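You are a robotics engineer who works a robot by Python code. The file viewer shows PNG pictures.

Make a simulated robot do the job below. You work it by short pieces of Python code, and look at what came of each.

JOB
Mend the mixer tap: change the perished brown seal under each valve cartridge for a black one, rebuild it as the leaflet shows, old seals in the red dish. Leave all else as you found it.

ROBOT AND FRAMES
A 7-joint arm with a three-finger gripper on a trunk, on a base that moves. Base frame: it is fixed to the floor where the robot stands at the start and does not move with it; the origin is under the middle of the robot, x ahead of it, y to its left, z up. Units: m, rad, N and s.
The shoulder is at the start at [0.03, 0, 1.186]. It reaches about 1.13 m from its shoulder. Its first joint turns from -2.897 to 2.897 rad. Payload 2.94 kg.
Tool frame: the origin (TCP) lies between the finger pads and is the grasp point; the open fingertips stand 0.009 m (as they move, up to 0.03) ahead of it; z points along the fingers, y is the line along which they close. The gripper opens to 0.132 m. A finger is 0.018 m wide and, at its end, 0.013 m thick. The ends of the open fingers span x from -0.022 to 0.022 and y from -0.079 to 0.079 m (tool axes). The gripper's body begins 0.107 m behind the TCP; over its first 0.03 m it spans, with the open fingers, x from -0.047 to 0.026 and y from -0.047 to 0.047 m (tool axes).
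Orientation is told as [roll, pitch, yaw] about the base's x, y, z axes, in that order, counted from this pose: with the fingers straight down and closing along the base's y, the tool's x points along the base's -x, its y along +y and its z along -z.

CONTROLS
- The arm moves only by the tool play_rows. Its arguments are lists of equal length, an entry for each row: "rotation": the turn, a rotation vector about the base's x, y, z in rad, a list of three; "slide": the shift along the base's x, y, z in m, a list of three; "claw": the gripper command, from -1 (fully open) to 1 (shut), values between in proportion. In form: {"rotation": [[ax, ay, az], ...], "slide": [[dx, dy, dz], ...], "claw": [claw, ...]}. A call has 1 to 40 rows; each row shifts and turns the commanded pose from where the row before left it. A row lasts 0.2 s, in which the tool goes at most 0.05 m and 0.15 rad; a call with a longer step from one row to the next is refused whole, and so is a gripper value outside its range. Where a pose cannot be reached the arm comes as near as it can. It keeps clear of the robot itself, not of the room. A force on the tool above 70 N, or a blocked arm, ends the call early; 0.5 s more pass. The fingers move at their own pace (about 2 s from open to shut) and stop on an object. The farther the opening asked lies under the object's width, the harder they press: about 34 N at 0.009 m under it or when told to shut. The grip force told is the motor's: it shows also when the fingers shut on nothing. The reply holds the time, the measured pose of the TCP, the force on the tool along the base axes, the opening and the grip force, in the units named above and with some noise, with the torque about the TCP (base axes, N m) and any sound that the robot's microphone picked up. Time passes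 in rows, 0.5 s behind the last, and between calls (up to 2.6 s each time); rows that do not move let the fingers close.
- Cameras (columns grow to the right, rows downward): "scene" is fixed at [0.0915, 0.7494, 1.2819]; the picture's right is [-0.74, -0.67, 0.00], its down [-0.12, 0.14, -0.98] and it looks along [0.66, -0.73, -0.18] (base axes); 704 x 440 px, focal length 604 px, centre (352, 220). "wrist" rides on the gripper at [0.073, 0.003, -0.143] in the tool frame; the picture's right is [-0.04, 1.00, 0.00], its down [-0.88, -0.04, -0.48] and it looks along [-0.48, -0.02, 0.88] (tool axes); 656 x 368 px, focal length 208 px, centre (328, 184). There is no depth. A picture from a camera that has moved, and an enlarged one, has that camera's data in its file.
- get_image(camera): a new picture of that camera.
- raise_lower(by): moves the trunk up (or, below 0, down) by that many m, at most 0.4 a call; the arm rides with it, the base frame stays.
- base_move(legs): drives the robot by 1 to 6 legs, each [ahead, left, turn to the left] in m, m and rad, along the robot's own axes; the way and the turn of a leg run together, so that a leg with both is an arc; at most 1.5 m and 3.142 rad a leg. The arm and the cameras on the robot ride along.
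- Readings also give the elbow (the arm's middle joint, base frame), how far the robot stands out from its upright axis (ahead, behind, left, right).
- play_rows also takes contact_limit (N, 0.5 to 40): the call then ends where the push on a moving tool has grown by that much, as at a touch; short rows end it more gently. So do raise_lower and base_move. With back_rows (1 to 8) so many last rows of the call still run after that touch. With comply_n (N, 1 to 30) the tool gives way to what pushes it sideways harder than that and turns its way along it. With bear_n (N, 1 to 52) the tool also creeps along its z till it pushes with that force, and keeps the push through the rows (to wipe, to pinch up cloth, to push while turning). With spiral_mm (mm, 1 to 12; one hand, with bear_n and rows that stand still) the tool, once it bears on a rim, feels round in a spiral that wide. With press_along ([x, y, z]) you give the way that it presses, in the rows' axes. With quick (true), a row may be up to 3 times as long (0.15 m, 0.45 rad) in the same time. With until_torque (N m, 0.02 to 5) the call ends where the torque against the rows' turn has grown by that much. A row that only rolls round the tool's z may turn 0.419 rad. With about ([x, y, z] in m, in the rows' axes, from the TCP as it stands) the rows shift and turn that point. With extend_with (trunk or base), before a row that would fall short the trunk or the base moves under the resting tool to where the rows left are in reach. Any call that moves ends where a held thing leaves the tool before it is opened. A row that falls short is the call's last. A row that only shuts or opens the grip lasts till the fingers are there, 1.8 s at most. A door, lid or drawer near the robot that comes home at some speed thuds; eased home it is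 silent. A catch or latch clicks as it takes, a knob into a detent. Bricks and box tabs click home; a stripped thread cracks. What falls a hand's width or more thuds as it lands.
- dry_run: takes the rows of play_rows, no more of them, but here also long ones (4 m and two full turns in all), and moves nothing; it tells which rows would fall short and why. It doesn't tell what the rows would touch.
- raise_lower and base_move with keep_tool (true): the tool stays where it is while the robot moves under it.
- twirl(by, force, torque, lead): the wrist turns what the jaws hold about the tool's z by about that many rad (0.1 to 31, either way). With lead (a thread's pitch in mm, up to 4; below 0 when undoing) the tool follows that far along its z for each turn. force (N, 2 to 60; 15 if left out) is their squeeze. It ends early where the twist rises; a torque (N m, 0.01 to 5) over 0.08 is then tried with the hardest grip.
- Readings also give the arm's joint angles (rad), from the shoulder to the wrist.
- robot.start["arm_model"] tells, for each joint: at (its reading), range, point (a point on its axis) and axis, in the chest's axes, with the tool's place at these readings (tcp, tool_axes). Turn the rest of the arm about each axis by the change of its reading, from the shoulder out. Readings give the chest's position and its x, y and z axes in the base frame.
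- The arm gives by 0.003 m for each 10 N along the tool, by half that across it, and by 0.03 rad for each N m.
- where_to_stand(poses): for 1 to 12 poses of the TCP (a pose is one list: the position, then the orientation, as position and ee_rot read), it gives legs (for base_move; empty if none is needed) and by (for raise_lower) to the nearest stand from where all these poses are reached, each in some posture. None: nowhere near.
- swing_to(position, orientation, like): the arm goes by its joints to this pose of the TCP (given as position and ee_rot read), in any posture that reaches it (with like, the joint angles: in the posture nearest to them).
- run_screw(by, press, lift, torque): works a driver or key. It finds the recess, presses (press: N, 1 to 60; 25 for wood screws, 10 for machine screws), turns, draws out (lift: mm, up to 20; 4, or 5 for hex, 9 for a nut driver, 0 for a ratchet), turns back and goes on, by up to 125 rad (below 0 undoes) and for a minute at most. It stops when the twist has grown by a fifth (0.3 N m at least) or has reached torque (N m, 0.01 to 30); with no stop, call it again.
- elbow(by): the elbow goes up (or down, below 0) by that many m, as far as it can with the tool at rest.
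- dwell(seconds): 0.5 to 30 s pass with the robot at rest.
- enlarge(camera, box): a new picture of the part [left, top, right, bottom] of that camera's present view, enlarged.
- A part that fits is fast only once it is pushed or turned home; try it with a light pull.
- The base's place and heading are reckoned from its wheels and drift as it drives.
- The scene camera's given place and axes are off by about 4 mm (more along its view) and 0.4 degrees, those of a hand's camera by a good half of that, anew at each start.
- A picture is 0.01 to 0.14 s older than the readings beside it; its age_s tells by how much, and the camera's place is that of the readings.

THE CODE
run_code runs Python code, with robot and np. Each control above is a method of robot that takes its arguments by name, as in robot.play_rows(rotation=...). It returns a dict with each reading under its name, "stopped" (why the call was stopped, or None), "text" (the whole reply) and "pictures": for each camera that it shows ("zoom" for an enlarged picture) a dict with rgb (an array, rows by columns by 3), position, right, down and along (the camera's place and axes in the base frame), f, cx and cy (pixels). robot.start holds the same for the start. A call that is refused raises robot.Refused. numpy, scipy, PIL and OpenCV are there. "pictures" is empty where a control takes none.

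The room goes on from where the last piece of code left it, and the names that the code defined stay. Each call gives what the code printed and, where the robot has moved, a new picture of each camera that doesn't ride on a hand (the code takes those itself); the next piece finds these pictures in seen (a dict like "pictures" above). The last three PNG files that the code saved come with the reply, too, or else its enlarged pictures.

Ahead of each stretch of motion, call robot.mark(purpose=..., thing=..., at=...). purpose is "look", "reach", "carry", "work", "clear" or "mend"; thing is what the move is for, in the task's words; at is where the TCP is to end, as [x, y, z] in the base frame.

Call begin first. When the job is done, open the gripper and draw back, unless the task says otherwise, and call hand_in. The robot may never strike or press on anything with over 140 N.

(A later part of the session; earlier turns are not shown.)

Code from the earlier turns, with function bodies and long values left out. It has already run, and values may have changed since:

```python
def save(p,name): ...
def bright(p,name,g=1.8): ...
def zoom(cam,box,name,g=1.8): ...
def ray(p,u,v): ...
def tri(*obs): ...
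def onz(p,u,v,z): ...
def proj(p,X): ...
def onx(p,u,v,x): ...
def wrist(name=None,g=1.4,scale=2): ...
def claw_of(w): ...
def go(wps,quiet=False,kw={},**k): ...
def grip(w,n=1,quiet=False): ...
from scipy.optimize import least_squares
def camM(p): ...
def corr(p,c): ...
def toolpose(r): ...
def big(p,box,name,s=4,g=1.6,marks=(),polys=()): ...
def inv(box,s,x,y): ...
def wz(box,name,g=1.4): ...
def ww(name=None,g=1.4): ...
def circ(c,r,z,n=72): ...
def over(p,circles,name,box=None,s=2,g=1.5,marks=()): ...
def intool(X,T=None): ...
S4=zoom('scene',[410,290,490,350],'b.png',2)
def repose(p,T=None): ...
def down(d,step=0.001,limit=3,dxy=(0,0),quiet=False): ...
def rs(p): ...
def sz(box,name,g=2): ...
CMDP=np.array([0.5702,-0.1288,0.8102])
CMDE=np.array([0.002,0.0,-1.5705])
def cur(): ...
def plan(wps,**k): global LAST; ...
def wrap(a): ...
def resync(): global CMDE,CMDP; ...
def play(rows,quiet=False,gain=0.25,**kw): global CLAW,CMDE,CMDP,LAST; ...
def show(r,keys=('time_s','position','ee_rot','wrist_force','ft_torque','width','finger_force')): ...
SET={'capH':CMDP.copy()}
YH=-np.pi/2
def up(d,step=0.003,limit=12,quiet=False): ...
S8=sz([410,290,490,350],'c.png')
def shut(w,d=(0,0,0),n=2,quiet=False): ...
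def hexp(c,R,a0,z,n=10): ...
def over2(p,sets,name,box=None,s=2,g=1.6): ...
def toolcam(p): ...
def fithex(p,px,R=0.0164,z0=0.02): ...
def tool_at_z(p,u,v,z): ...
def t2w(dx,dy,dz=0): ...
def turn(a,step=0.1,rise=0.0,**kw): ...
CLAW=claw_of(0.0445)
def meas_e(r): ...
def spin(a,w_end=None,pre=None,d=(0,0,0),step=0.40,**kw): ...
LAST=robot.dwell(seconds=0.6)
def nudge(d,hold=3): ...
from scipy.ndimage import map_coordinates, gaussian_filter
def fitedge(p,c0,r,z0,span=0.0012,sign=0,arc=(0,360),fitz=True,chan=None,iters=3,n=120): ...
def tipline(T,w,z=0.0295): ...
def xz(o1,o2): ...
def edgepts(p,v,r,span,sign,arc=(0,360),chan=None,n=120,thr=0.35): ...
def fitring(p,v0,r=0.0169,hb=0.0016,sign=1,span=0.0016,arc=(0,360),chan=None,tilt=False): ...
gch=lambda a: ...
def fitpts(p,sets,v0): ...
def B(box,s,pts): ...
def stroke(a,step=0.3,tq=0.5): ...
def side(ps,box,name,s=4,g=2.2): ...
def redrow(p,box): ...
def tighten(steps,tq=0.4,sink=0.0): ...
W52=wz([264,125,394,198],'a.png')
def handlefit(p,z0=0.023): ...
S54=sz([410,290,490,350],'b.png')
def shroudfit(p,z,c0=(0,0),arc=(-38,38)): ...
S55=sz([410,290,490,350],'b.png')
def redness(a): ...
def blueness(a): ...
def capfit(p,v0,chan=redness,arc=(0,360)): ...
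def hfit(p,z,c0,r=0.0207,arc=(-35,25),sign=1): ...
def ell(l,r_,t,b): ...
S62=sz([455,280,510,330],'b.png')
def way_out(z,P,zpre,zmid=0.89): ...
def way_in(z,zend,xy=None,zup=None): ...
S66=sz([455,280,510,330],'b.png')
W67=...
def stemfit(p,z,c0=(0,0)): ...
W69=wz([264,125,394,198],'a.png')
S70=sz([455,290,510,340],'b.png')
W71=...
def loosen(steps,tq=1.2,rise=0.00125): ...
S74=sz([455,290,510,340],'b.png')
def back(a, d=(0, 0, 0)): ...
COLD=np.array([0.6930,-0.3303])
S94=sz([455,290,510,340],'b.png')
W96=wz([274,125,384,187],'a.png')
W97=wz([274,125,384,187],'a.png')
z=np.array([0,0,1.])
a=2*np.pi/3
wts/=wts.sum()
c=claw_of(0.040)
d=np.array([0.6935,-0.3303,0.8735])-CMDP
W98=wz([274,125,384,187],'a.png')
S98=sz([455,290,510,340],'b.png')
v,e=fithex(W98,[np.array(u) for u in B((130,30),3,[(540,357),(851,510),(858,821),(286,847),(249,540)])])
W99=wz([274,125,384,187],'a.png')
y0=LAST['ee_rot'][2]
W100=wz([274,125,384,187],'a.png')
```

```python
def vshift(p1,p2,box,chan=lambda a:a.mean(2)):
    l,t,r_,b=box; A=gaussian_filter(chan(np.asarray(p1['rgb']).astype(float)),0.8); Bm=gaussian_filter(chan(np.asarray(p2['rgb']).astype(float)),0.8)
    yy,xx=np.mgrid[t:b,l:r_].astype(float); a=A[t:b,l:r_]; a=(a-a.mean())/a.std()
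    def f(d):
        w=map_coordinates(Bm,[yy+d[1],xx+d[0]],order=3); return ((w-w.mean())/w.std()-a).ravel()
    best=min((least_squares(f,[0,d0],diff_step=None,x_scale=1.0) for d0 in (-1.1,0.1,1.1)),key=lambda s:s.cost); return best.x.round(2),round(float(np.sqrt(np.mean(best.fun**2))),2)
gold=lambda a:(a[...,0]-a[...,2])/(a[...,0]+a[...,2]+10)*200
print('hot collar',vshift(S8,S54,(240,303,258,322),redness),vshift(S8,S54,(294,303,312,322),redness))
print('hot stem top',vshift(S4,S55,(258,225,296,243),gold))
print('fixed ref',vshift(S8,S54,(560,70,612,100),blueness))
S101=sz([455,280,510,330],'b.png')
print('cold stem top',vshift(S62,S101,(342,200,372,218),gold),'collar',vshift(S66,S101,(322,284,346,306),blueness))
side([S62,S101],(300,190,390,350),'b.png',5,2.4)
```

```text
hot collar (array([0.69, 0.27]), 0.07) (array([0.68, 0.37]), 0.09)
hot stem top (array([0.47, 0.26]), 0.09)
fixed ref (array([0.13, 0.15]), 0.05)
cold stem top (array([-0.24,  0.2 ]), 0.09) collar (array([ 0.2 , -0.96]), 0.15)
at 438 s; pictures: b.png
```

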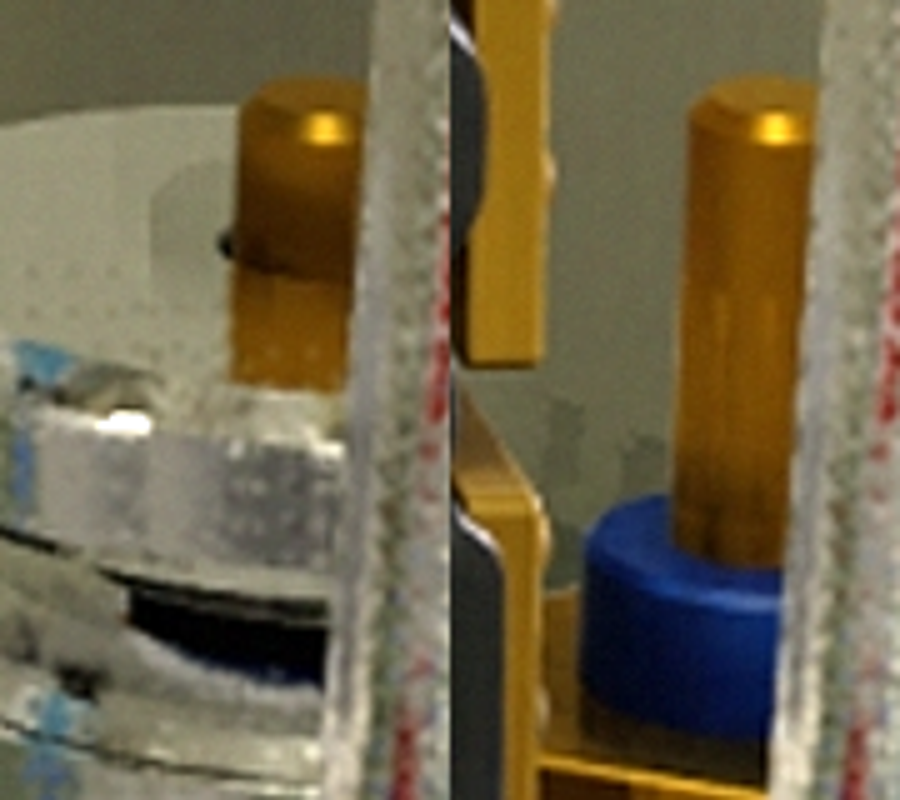

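```python
resync()
robot.mark(purpose='clear',thing='cold valve cartridge',at=[*COLD,0.94])
grip(0.042,quiet=True)
c=SET['shroudC']
robot.mark(purpose='reach',thing='shroud of the cold valve',at=c.tolist())
go(way_out(0.945,c[:2],c[2],zmid=0.90),yaw=YH,yaw_span=(0.13,0.6),w=0.056,w_span=(0.45,0.75),v=0.2,rnd=0.025)
W102=wz([264,125,394,198],'b.png')
side([W71,W102],(130,30,530,368),'b.png',2,1.5)
def holefit(p,z=0.012,c0=(0,0)): return fitedge(p,c0,0.0087,z,span=0.0022,sign=1,fitz=False,iters=4)
print(holefit(W71),holefit(W102))
```

```text
time_s=443.0 position=[0.5599, -0.0114, 0.829] ee_rot=[-0.001, -0.004, -1.563] wrist_force=[-0.3, 0.3, 0.3] ft_torque=[0.02, 0.0, 0.02] width=0.0563 finger_force=0.2
    cmd [ 0.5613 -0.0114  0.8286] [-0.000e+00 -1.000e-03 -1.569e+00]
(array([0.00031, 0.00054, 0.00833]), 120, 0.065) (array([-0.00037,  0.00196,  0.00923]), 120, 0.252)
at 443 s; pictures: scene, b.png
```

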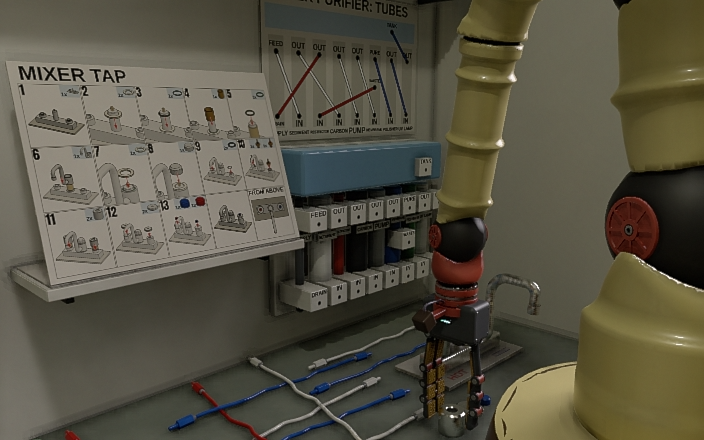

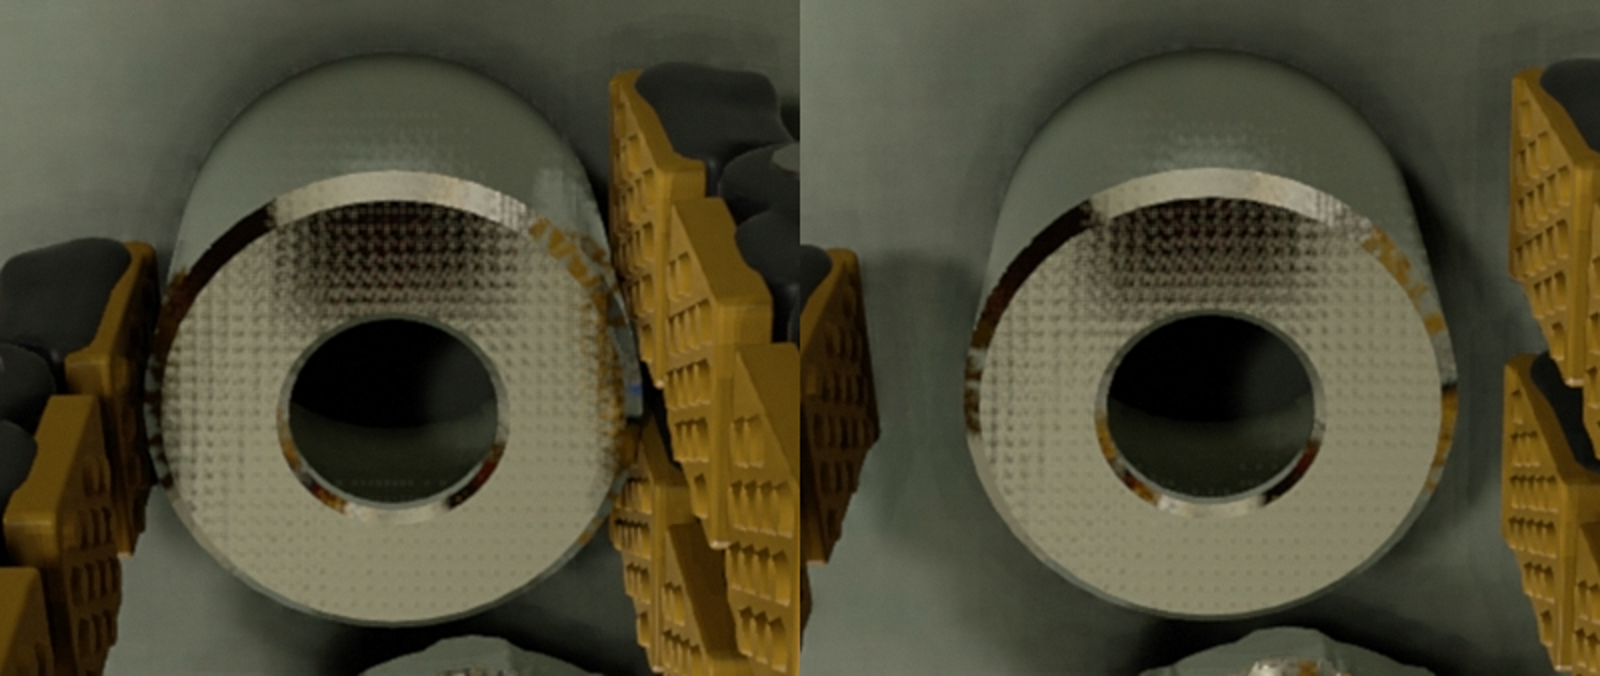

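```python
shut(0.034,t2w(0.0001,0.0012,0.0003))
robot.mark(purpose='carry',thing='shroud of the cold valve',at=[*COLD,0.869])
tgt=np.array([0.6925,-0.3298])
go(way_in(0.968,0.904,xy=tgt,zup=0.91),yaw=YH,v=0.2,rnd=0.022)
W103=wz([274,120,384,182],'a.png'); big(W103,(130,0,530,368),'a.png',3,1.8)
W103b=wz([264,125,394,198],'c.png'); side([W69,W103b],(130,30,530,368),'c.png',2,1.5)
S103=sz([455,290,510,340],'b.png')
```

```text
time_s=444.6 position=[0.5629, -0.0111, 0.8303] ee_rot=[-0.006, -0.001, -1.563] wrist_force=[-0.5, 0.2, 0.3] ft_torque=[-0.01, 0.02, 0.01] width=0.0401 finger_force=20.2
    ['mean force: [0.07, 0.18, 0.12]']
    cmd [ 0.5625 -0.0113  0.8283] [-0.000e+00 -1.000e-03 -1.569e+00]
time_s=448.4 position=[0.6921, -0.3305, 0.9015] ee_rot=[0.001, -0.004, -1.569] wrist_force=[0.1, 0.2, 0.0] ft_torque=[0.03, 0.03, 0.02] width=0.0401 finger_force=20.2
    cmd [ 0.6924 -0.33    0.9034] [ 0.00e+00 -1.00e-03 -1.57e+00]
at 448 s; pictures: scene, a.png, c.png, b.png
```

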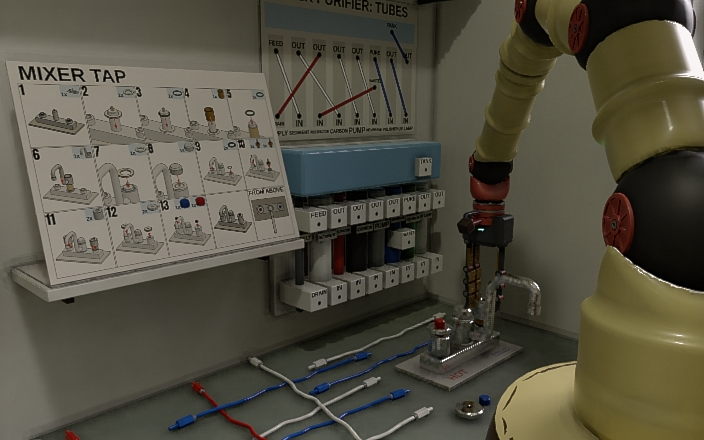

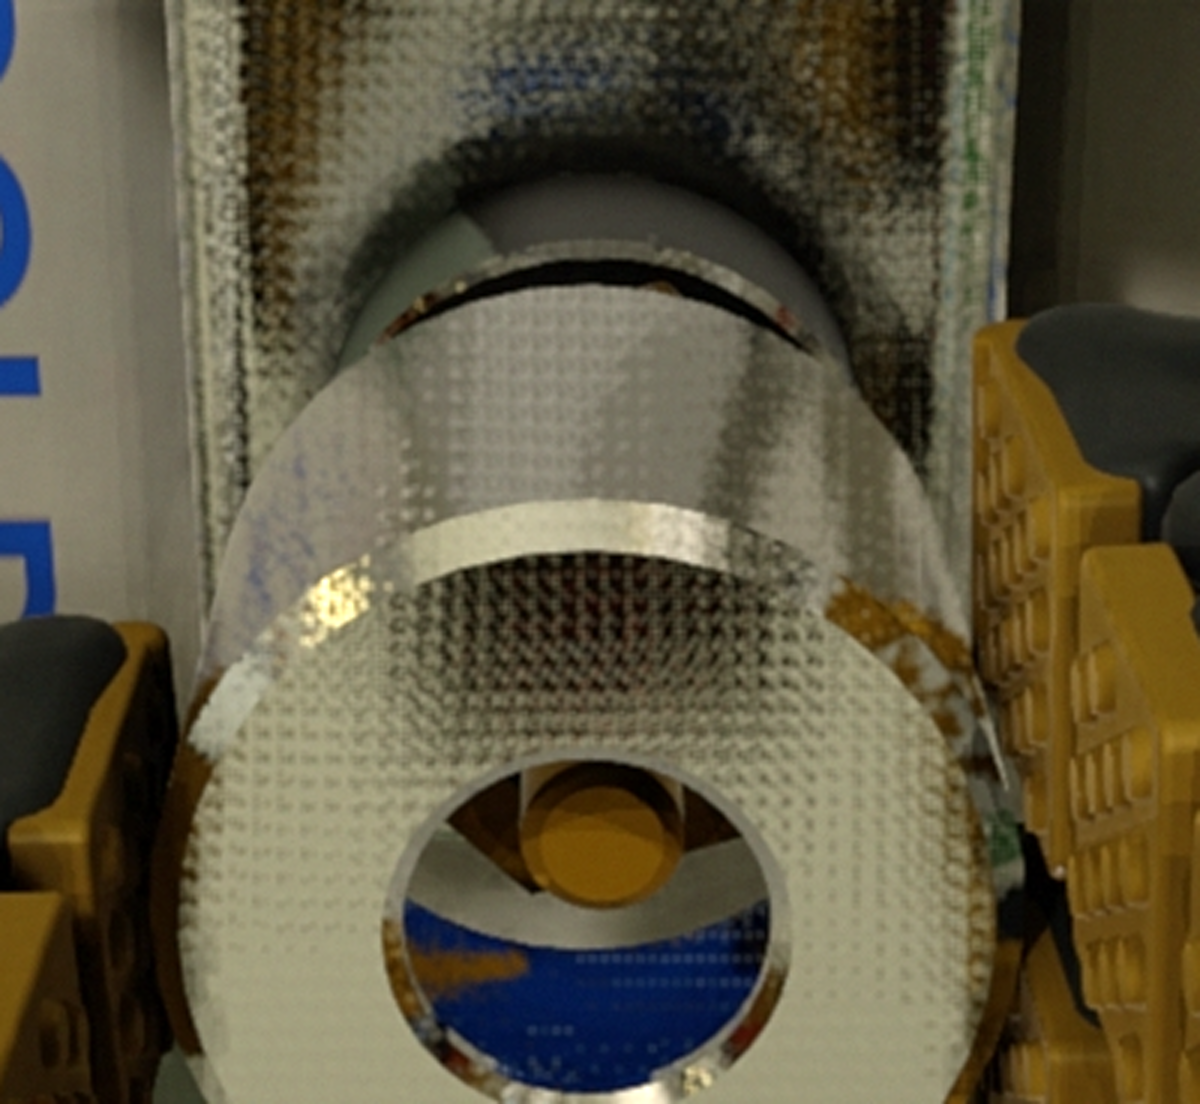

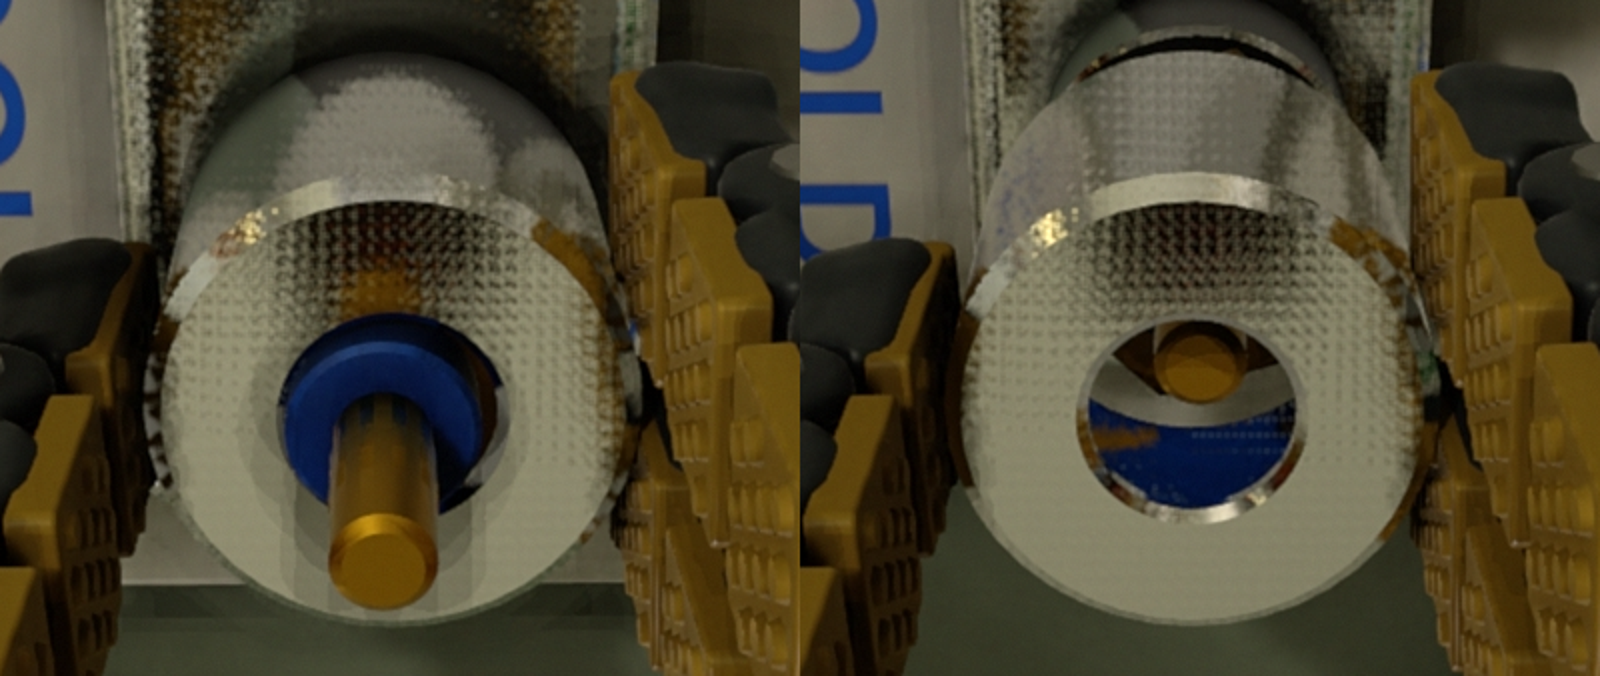

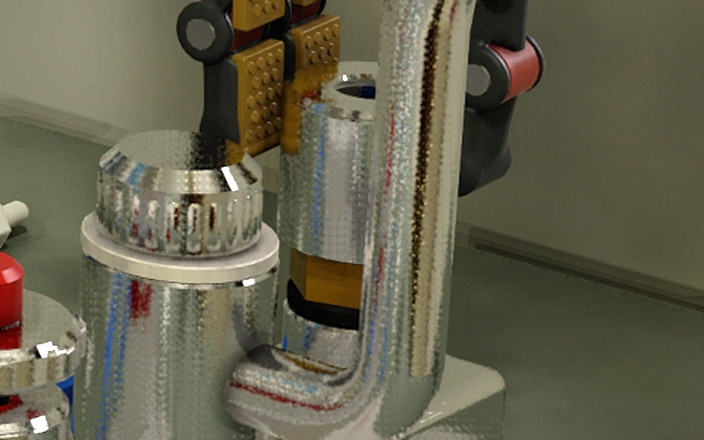

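```python
st=onz(toolcam(W103),130+603/3,843/3,0.021); sh=onz(toolcam(W103b),130+(1193-800)/2,30+420/2,0.0118); print(st,sh)
sh=np.array([-0.0006,0.0004])
d=t2w(*((st[:2]+[-0.0004,0]-sh)*0.7)); print(d)
r=down(0.042,step=0.002,limit=4,dxy=d[:2])
W104=wz([264,125,394,198],'a.png')
S104=sz([455,290,510,340],'b.png')
side([W69,W104],(130,30,530,368),'a.png',2,1.5)
```

```text
[0.0004 0.0013 0.021 ] [-0.0002  0.0005  0.0118]
[ 6.29244213e-04  4.21130167e-04 -1.05000066e-06]
time_s=451.0 position=[0.693, -0.3288, 0.8884] ee_rot=[-0.004, -0.003, -1.569] wrist_force=[-1.8, -0.5, 0.7] ft_torque=[-0.02, 0.11, -0.04] width=0.0401 finger_force=20.0
    ["stopped in row 11: the force on the tool changed by as much as was asked; the commanded pose now lies on the row's line, as far along as the tool got"]
    cmd [ 0.693  -0.3296  0.8884] [ 0.00e+00 -1.00e-03 -1.57e+00]
at 451 s; pictures: scene, b.png, a.png
```

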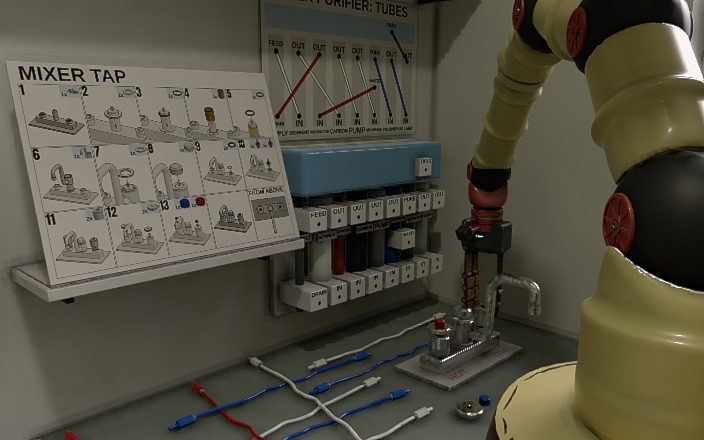

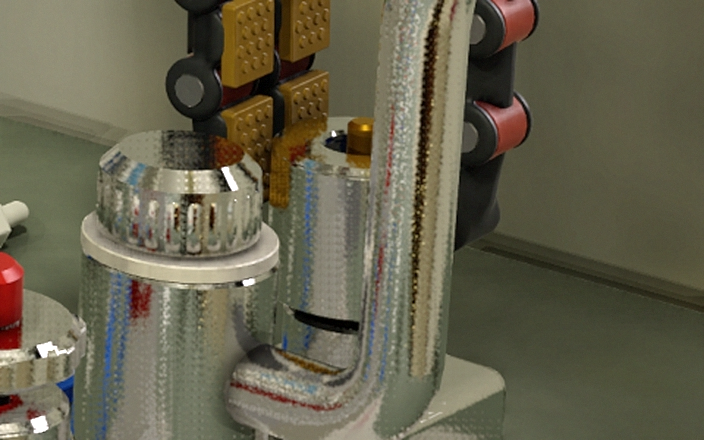

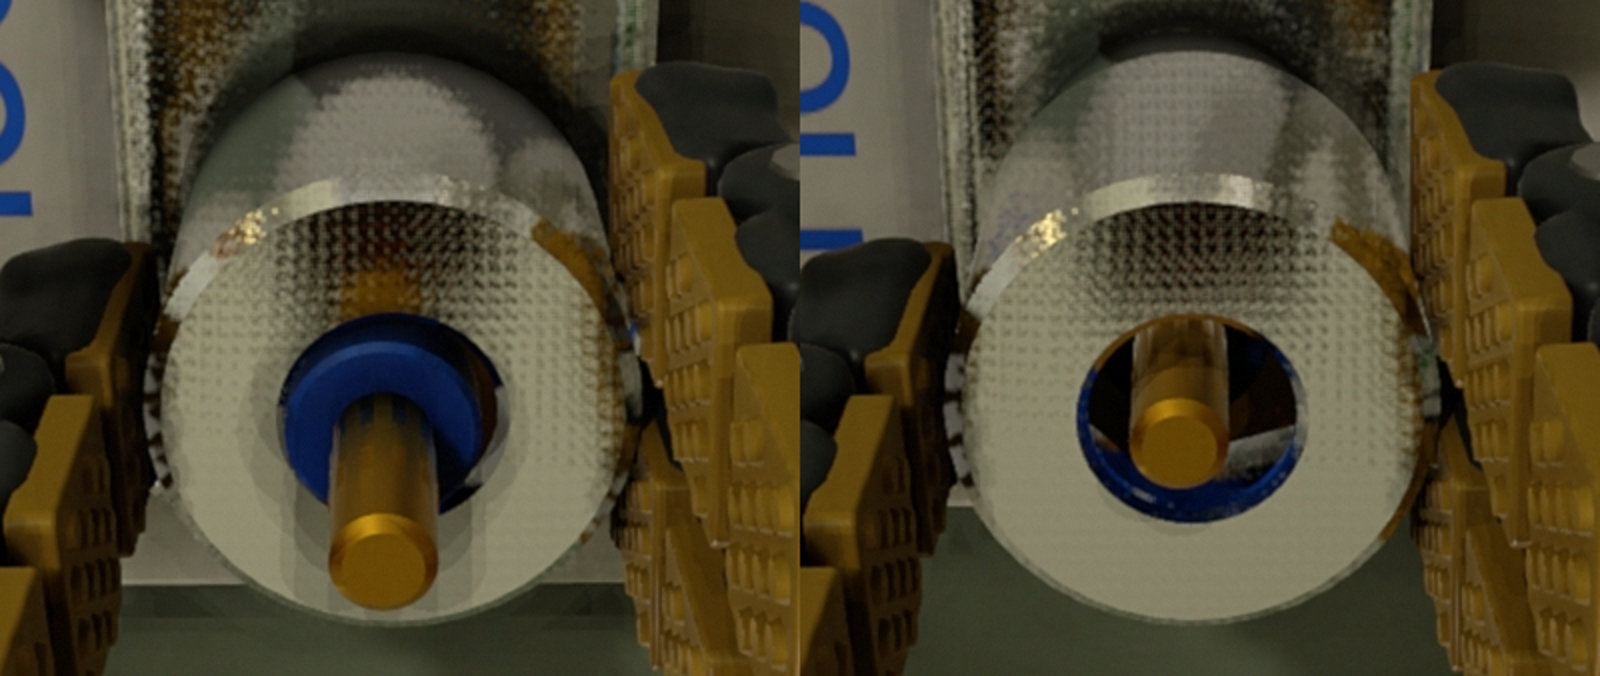

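```python
st=onz(toolcam(W104),319.5,254,LAST['position'][2]-0.8815); print(st)
d=t2w(*((st[:2]+[-0.0004,0]-sh)*0.8)); print(d)
n=14; sl=[[d[0]/2,d[1]/2,-0.0003]]*2+[[0,0,-0.001]]*2+[[0,0,-0.002]]*(n-4)
r=play(dict(rotation=[[0,0,0]]*n,slide=[[float(x) for x in s] for s in sl],claw=[CLAW]*n),contact_limit=5)
W105=wz([264,125,394,198],'a.png')
S105=sz([455,290,510,340],'b.png')
side([W69,W105],(130,30,530,368),'a.png',2,1.5)
```

```text
[-0.0003 -0.0006  0.0069]
[-7.99848621e-04 -8.14269602e-05  3.43997671e-06]
time_s=452.6 position=[0.6931, -0.3291, 0.8877] ee_rot=[-0.006, -0.005, -1.57] wrist_force=[0.7, 0.0, 0.5] ft_torque=[0.01, 0.0, 0.02] width=0.0401 finger_force=19.6
    ["stopped in row 6: the force on the tool changed by as much as was asked; the commanded pose now lies on the row's line, as far along as the tool got"]
    cmd [ 0.6922 -0.3296  0.8877] [ 0.00e+00 -1.00e-03 -1.57e+00]
at 453 s; pictures: scene, b.png, a.png
```

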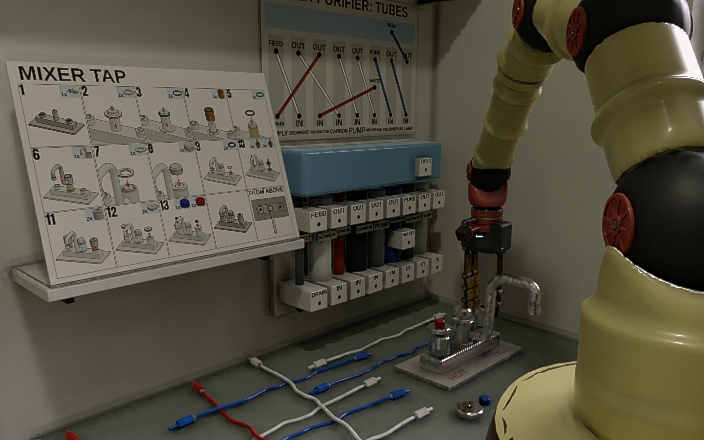

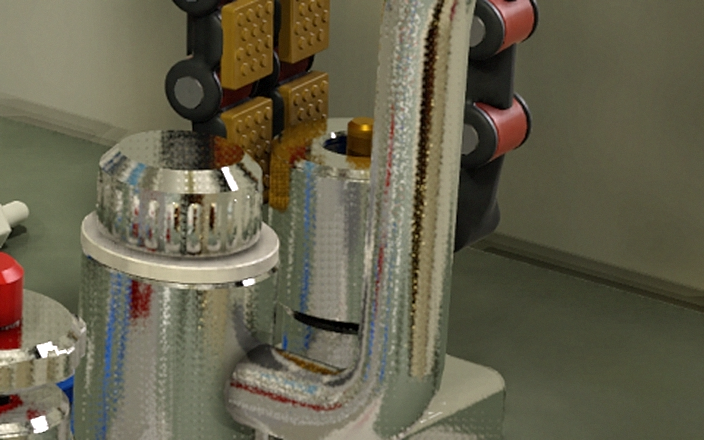

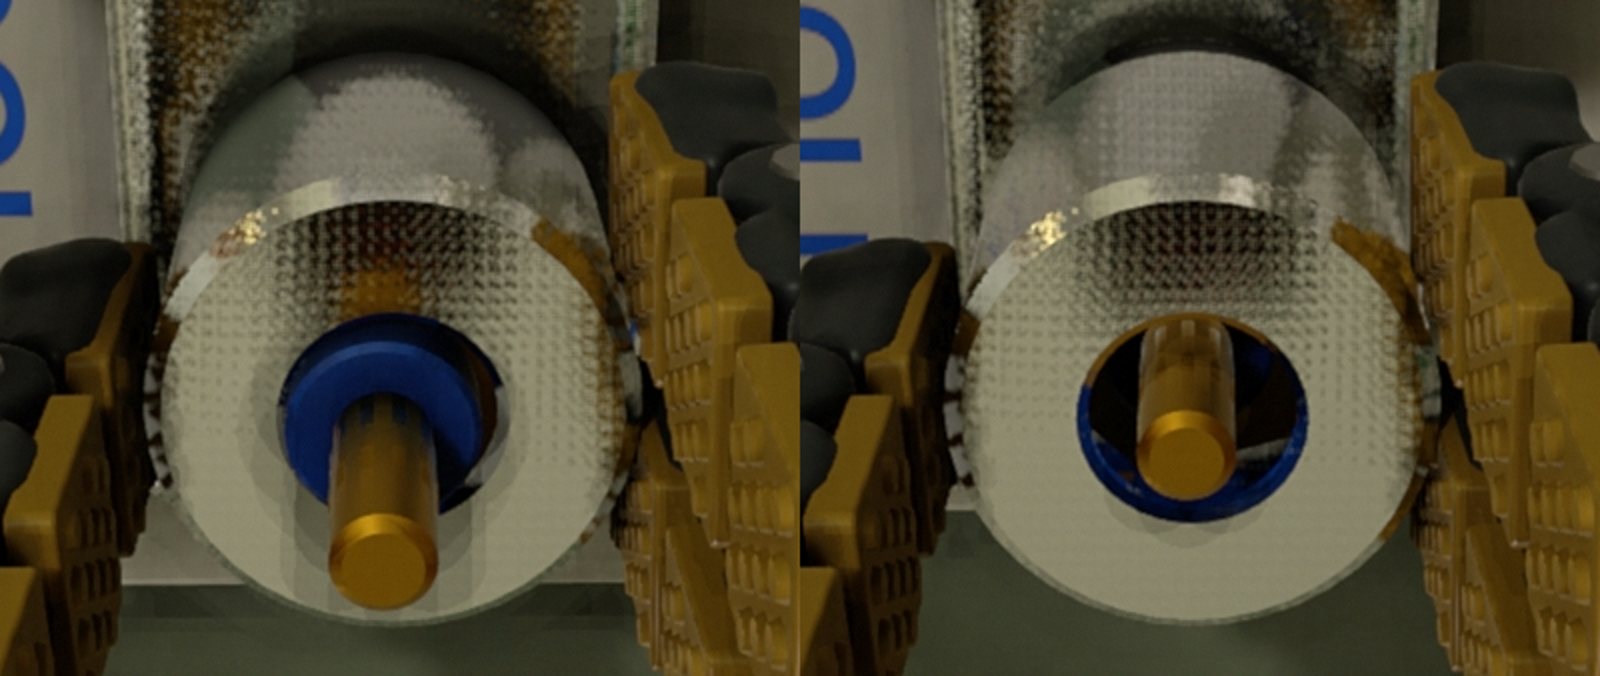

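```python
rf=fitring(W98,[-0.0003,-0.001,0.035],arc=[(-100,100)]); hv,_=fithex(W98,[np.array(u) for u in B((130,30),3,[(540,357),(851,510),(858,821),(286,847),(249,540)])])
print('seal',rf,'hex',hv)
q=toolcam(W98)
for z in (0.0345,):
    pts=edgepts(W98,[rf[0][0],rf[0][1],rf[0][2]],0.017,0.001,1,[(-100,-75),(-40,40),(75,100)]); RR=[ray(q,*u) for u in pts]
    def f(c): return [(min(np.hypot(*(o+d*(zz-o[2])/d[2])[:2]-c) for zz in np.linspace(z-0.0016,z+0.0016,5))-0.0168)*1e3 for o,d in RR]
    s=least_squares(f,rf[0][:2],x_scale=1e-3,loss='cauchy',f_scale=0.1); print('seal offset tool',s.x-hv[:2],'world',W98['T'][1]@np.r_[s.x-hv[:2],0])
q=toolcam(W105)
for z in (0.005,0.0056,0.0065): print('stem',onz(q,130+(1187-800)/2,30+459/2,z))
print('shroud top',onz(q,130+(1193-800)/2,30+420/2,0.0118), shroudfit(W105,0.0118,(-0.0005,0.0004),arc=(140,220)))
print('foot near edge',onz(q,326,30+52/2,0.0495), 'W69',onz(toolcam(W69),326,30+53/2,0.0495),'W52 (hot, seated)',onz(toolcam(W52),326,30+64/2,0.0495))
side([S70,S104,S105],(262,240,372,370),'b.png',4,2.6)
```

```text
seal (array([-0.00098, -0.00151,  0.03582,  0.     ,  0.     ]), 66, 0.029) hex [-0.0003 -0.0008  0.0207 -0.0122]
seal offset tool [-0.00017185 -0.00068759] world [-3.78898803e-04 -5.98939550e-04  4.98511378e-06]
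stem [-0.0004  0.      0.005 ]
stem [-0.0007  0.      0.0056]
stem [-0.0011  0.      0.0065]
Traceback (most recent call last):
  File "code131", line 11, in <module>
    print('shroud top',onz(q,130+(1193-800)/2,30+420/2,0.0118), shroudfit(W105,0.0118,(-0.0005,0.0004),arc=(140,220)))
                                                                ~~~~~~~~~^^^^^^^^^^^^^^^^^^^^^^^^^^^^^^^^^^^^^^^^^^^^
  File "code83", line 4, in shroudfit
    s=least_squares(lambda c:(np.hypot(P[:,0]-c[0],P[:,1]-c[1])-0.019)*1e3,c0,x_scale=1e-3,loss='cauchy',f_scale=0.1); return s.x.round(5),len(pts)
  File "code83", line 4, in <lambda>
    s=least_squares(lambda c:(np.hypot(P[:,0]-c[0],P[:,1]-c[1])-0.019)*1e3,c0,x_scale=1e-3,loss='cauchy',f_scale=0.1); return s.x.round(5),len(pts)
                                       ~^^^^^
IndexError: too many indices for array: array is 1-dimensional, but 2 were indexed
at 453 s; pictures: none, as the robot has not moved
```

```python
print('shroud top',onz(q,130+(1193-800)/2,30+420/2,0.0118))
print('foot near edge',onz(q,326,30+52/2,0.0495), 'W69',onz(toolcam(W69),326,30+53/2,0.0495),'W52 (hot, seated)',onz(toolcam(W52),326,30+64/2,0.0495))
side([S70,S104,S105],(262,240,372,370),'b.png',4,2.6)
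Wd=wz([298,150,358,184],'a.png',2.5)
```

```text
shroud top [-0.0002  0.0005  0.0118]
foot near edge [0.0197 0.0014 0.0495] W69 [0.0196 0.0014 0.0495] W52 (hot, seated) [0.0185 0.0013 0.0495]
at 453 s; pictures: b.png, a.png
```

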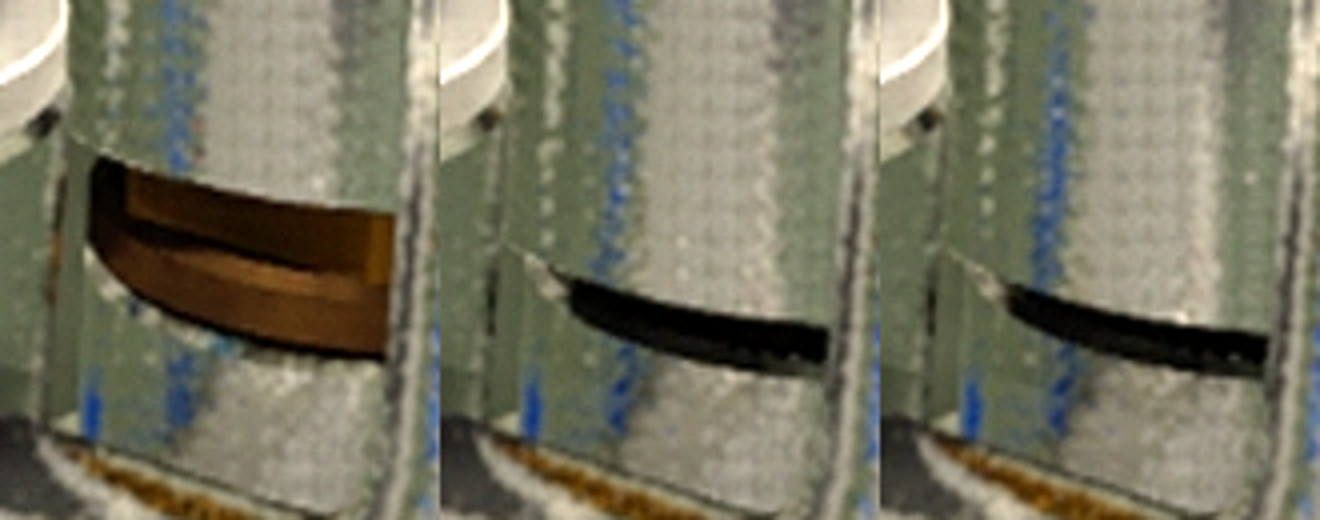

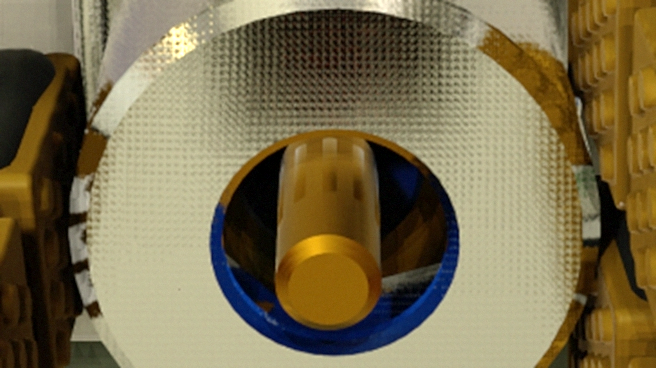

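```python
d=t2w(-0.0008,-0.0007); print(d)
n=15; sl=[[d[0]/2,d[1]/2,0.0004]]*2+[[0,0,-0.001]]*3+[[0,0,-0.002]]*(n-5)
r=play(dict(rotation=[[0,0,0]]*n,slide=[[float(x) for x in s] for s in sl],claw=[CLAW]*n),contact_limit=6)
W106=wz([264,125,394,198],'a.png')
S106=sz([455,290,510,340],'b.png')
side([W69,W106],(130,30,530,368),'a.png',2,1.5)
```

```text
[-6.99350141e-04 -8.00526165e-04  8.19990563e-06]
time_s=455.9 position=[0.6914, -0.3305, 0.8748] ee_rot=[0.002, 0.001, -1.571] wrist_force=[1.7, 2.7, 1.2] ft_torque=[0.05, -0.01, 0.02] width=0.0401 finger_force=20.0
    ["stopped in row 14: the force on the tool changed by as much as was asked; the commanded pose now lies on the row's line, as far along as the tool got"]
    cmd [ 0.6915 -0.3304  0.8748] [ 0.00e+00 -1.00e-03 -1.57e+00]
at 456 s; pictures: scene, b.png, a.png
```

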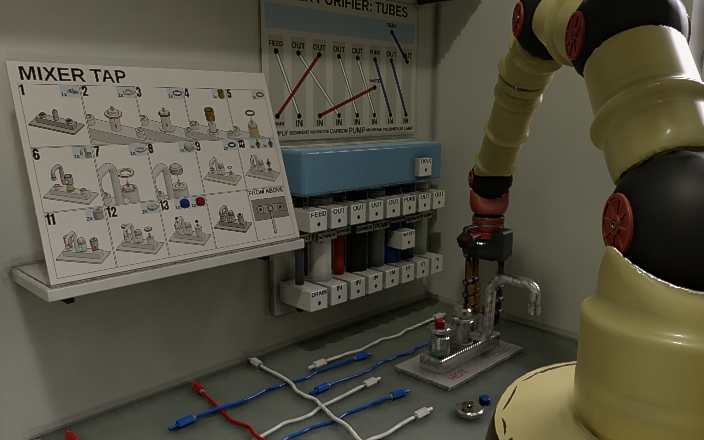

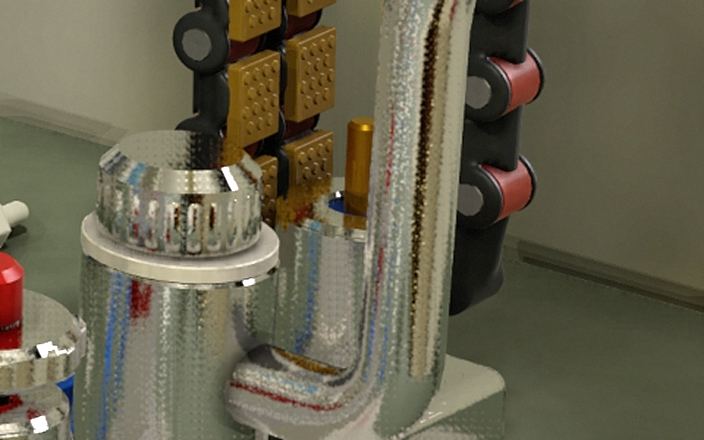

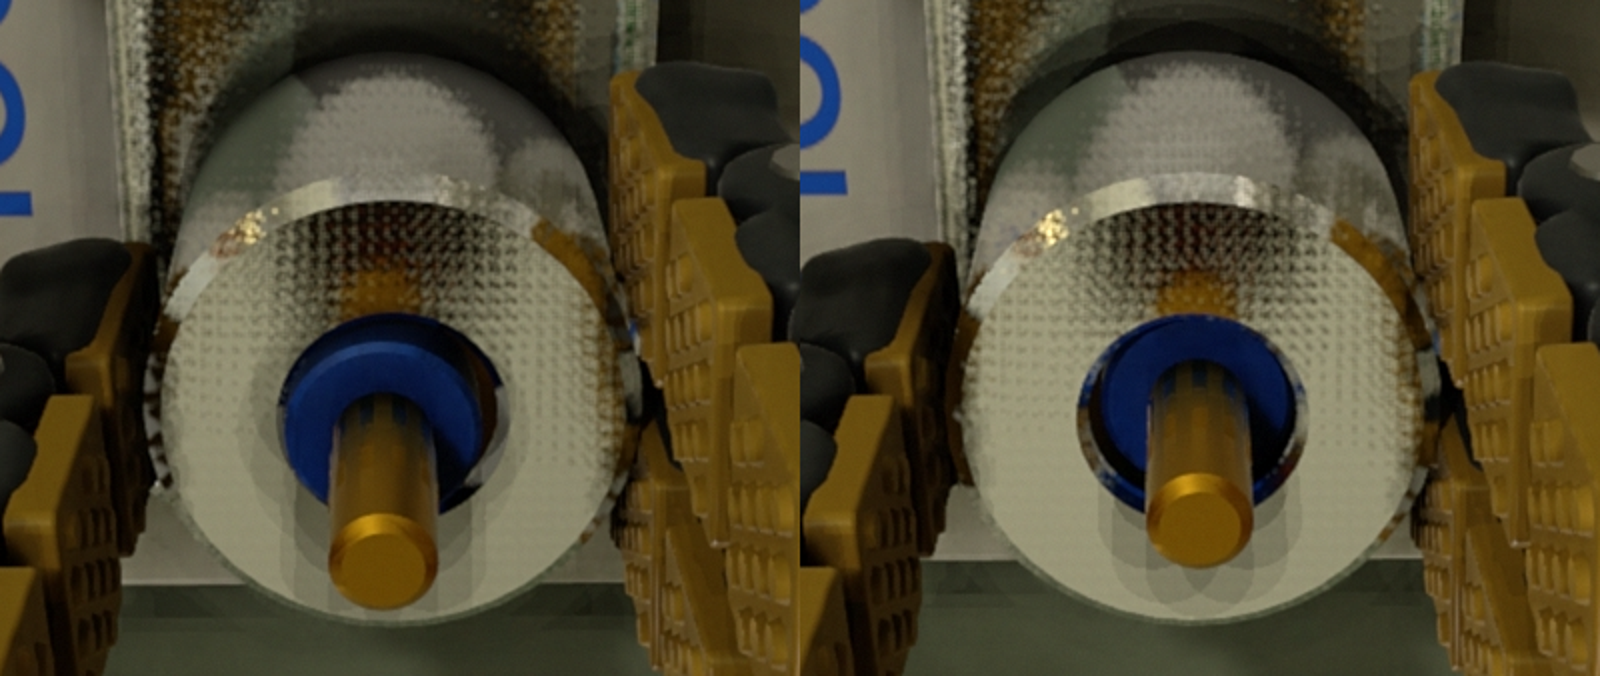

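```python
print(CMDP,CMDE,CLAW,SET)
W70=wz([264,125,394,198],'w70.png')
```

```text
[ 0.69153005 -0.33043582  0.8748    ] [ 2.50000000e-04 -1.00000000e-03 -1.57034725e+00] 0.48484848484848486 {'capH': array([ 0.5702, -0.1288,  0.8102]), 'handleH': array([ 0.56795 , -0.075375,  0.8168  ]), 'shroudH': array([ 0.561675, -0.01175 ,  0.8291  ]), 'cartH': array([0.5617, 0.0548, 0.831 ]), 'dish': array([0.834   , 0.515475, 0.8187  ]), 'capC': array([ 0.56935, -0.13015,  0.8115 ]), 'handleC': array([ 0.567725, -0.07485 ,  0.8156  ]), 'shroudC': array([ 0.56175, -0.01135,  0.8285 ]), 'cartC': array([0.56155 , 0.055075, 0.8295  ])}
at 456 s; pictures: w70.png
```

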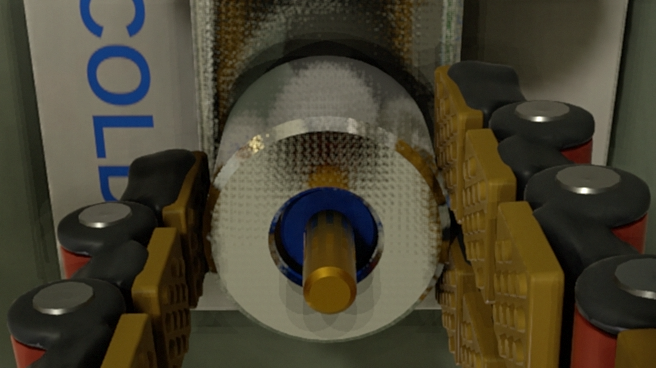

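```python
robot.mark(purpose='carry',thing='cold shroud',at=[0.6921,-0.3297,0.868])
r=down(0.007,step=0.001,limit=4,dxy=(0.0006,0.0008))
W71=wz([264,125,394,198],'w71.png')
```

```text
time_s=458.0 position=[0.692, -0.3292, 0.8678] ee_rot=[0.003, -0.001, -1.571] wrist_force=[0.5, 0.6, 0.0] ft_torque=[-0.02, -0.01, 0.03] width=0.0401 finger_force=20.0
    ["stopped in row 7: the force on the tool changed by as much as was asked; the commanded pose now lies on the row's line, as far along as the tool got"]
    cmd [ 0.6921 -0.3296  0.8678] [ 0.00e+00 -1.00e-03 -1.57e+00]
at 458 s; pictures: scene, w71.png
```

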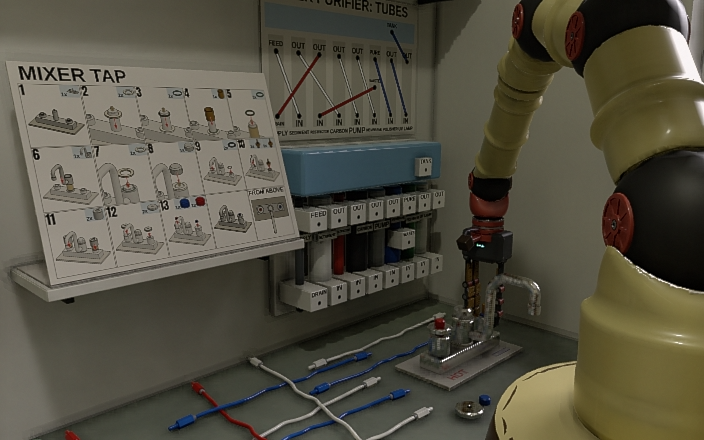

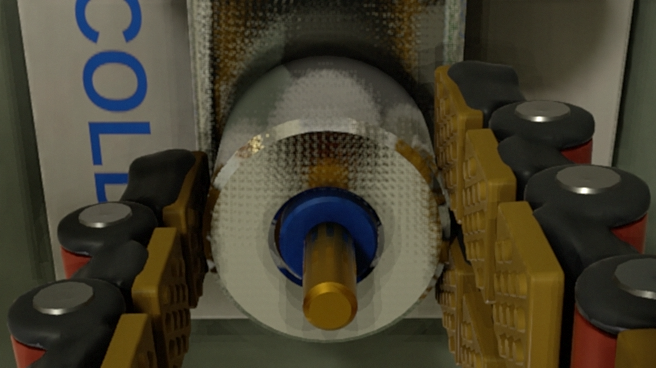

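```python
side([W69,W52,W71],(130,30,530,368),'cmp.png',s=1,g=1.5)
print(W69['position'],W71['position'],W52['position'])
```

```text
[ 0.69592809 -0.25708346  1.01193923] [ 0.69468588 -0.25605757  1.01073558] [ 0.70239706 -0.10222094  1.01121836]
at 458 s; pictures: cmp.png
```

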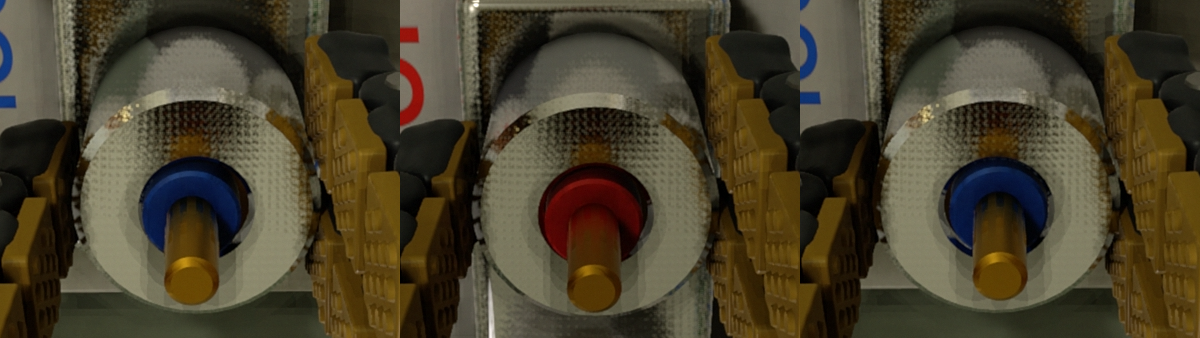

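```python
robot.mark(purpose='clear',thing='cold shroud',at=[0.692,-0.3296,0.945])
grip(0.056)
c=SET['handleC']
robot.mark(purpose='reach',thing='cold handle',at=list(map(float,c)))
r=go(way_out(0.945,c[:2],c[2]+0.001),yaw=YH,w=0.058)
Wh=wz([264,115,394,188],'wh.png')
print(handlefit(Wh),handlefit(W67))
side([W67,Wh],(130,30,530,368),'cmp.png',s=1,g=1.5)
```

```text
time_s=458.9 position=[0.6924, -0.3297, 0.8676] ee_rot=[0.001, -0.001, -1.568] wrist_force=[0.9, 0.0, 1.2] ft_torque=[0.0, 0.01, -0.03] width=0.0556 finger_force=0.0
    ['mean force: [0.43, 0.09, 0.34]']
    cmd [ 0.6922 -0.3297  0.8678] [ 0.00e+00 -1.00e-03 -1.57e+00]
time_s=462.3 position=[0.5682, -0.0748, 0.8179] ee_rot=[-0.005, -0.002, -1.569] wrist_force=[-0.1, 0.4, 0.6] ft_torque=[0.01, -0.01, 0.0] width=0.0578 finger_force=0.0
    cmd [ 0.5678 -0.0748  0.8169] [-1.00e-03 -0.00e+00 -1.57e+00]
(array([-0.00089,  0.00119,  0.00465]), 120, 0.033) (array([4.00e-04, 6.00e-05, 4.68e-03]), 120, 0.065)
at 462 s; pictures: scene, wh.png, cmp.png
```

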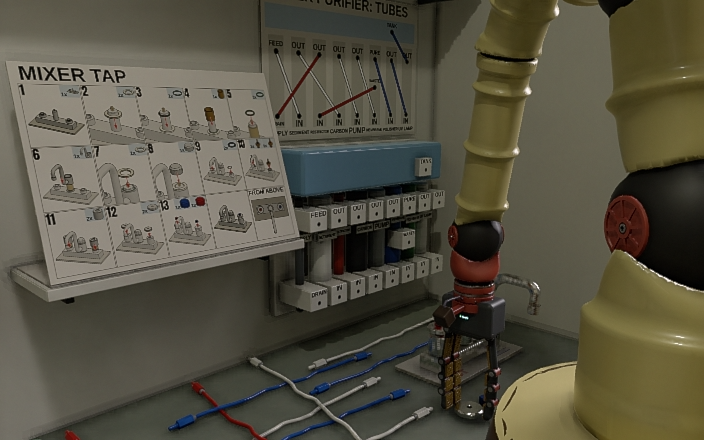

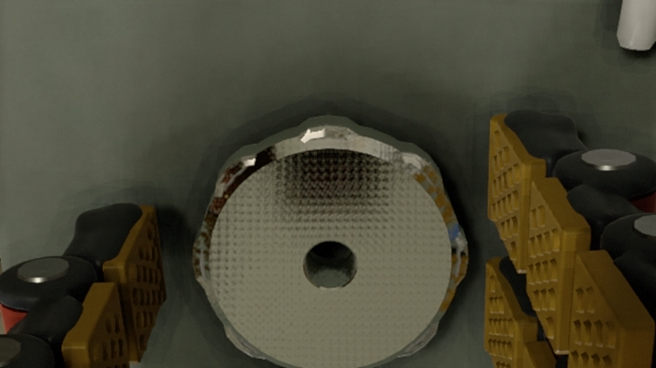

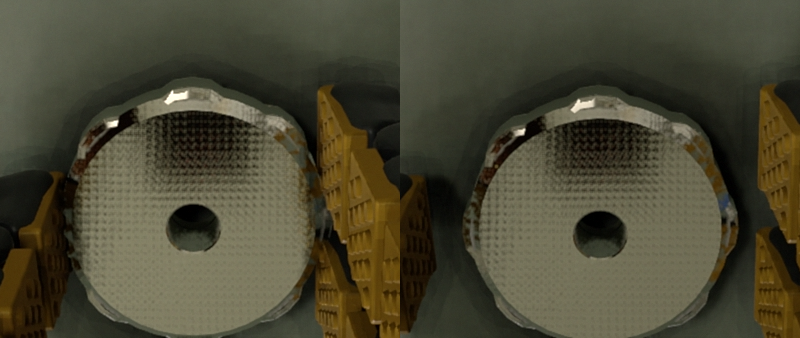

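```python
r=shut(0.038,t2w(-0.0015,0.0008,0.0012))
Wh2=wz([264,115,394,188],'wh.png')
print(handlefit(Wh2),handlefit(W67))
side([W67,Wh2],(130,30,530,368),'cmp.png',s=1,g=1.5)
```

```text
time_s=463.9 position=[0.5689, -0.0762, 0.8159] ee_rot=[0.001, -0.008, -1.57] wrist_force=[0.8, -0.3, 0.6] ft_torque=[0.01, 0.0, 0.0] width=0.0442 finger_force=20.0
    ['mean force: [0.07, 0.12, 0.43]']
    cmd [ 0.5686 -0.0763  0.8157] [-1.00e-03 -0.00e+00 -1.57e+00]
(array([1.30e-03, 6.00e-05, 4.66e-03]), 120, 0.063) (array([4.00e-04, 6.00e-05, 4.68e-03]), 120, 0.065)
at 464 s; pictures: scene, wh.png, cmp.png
```

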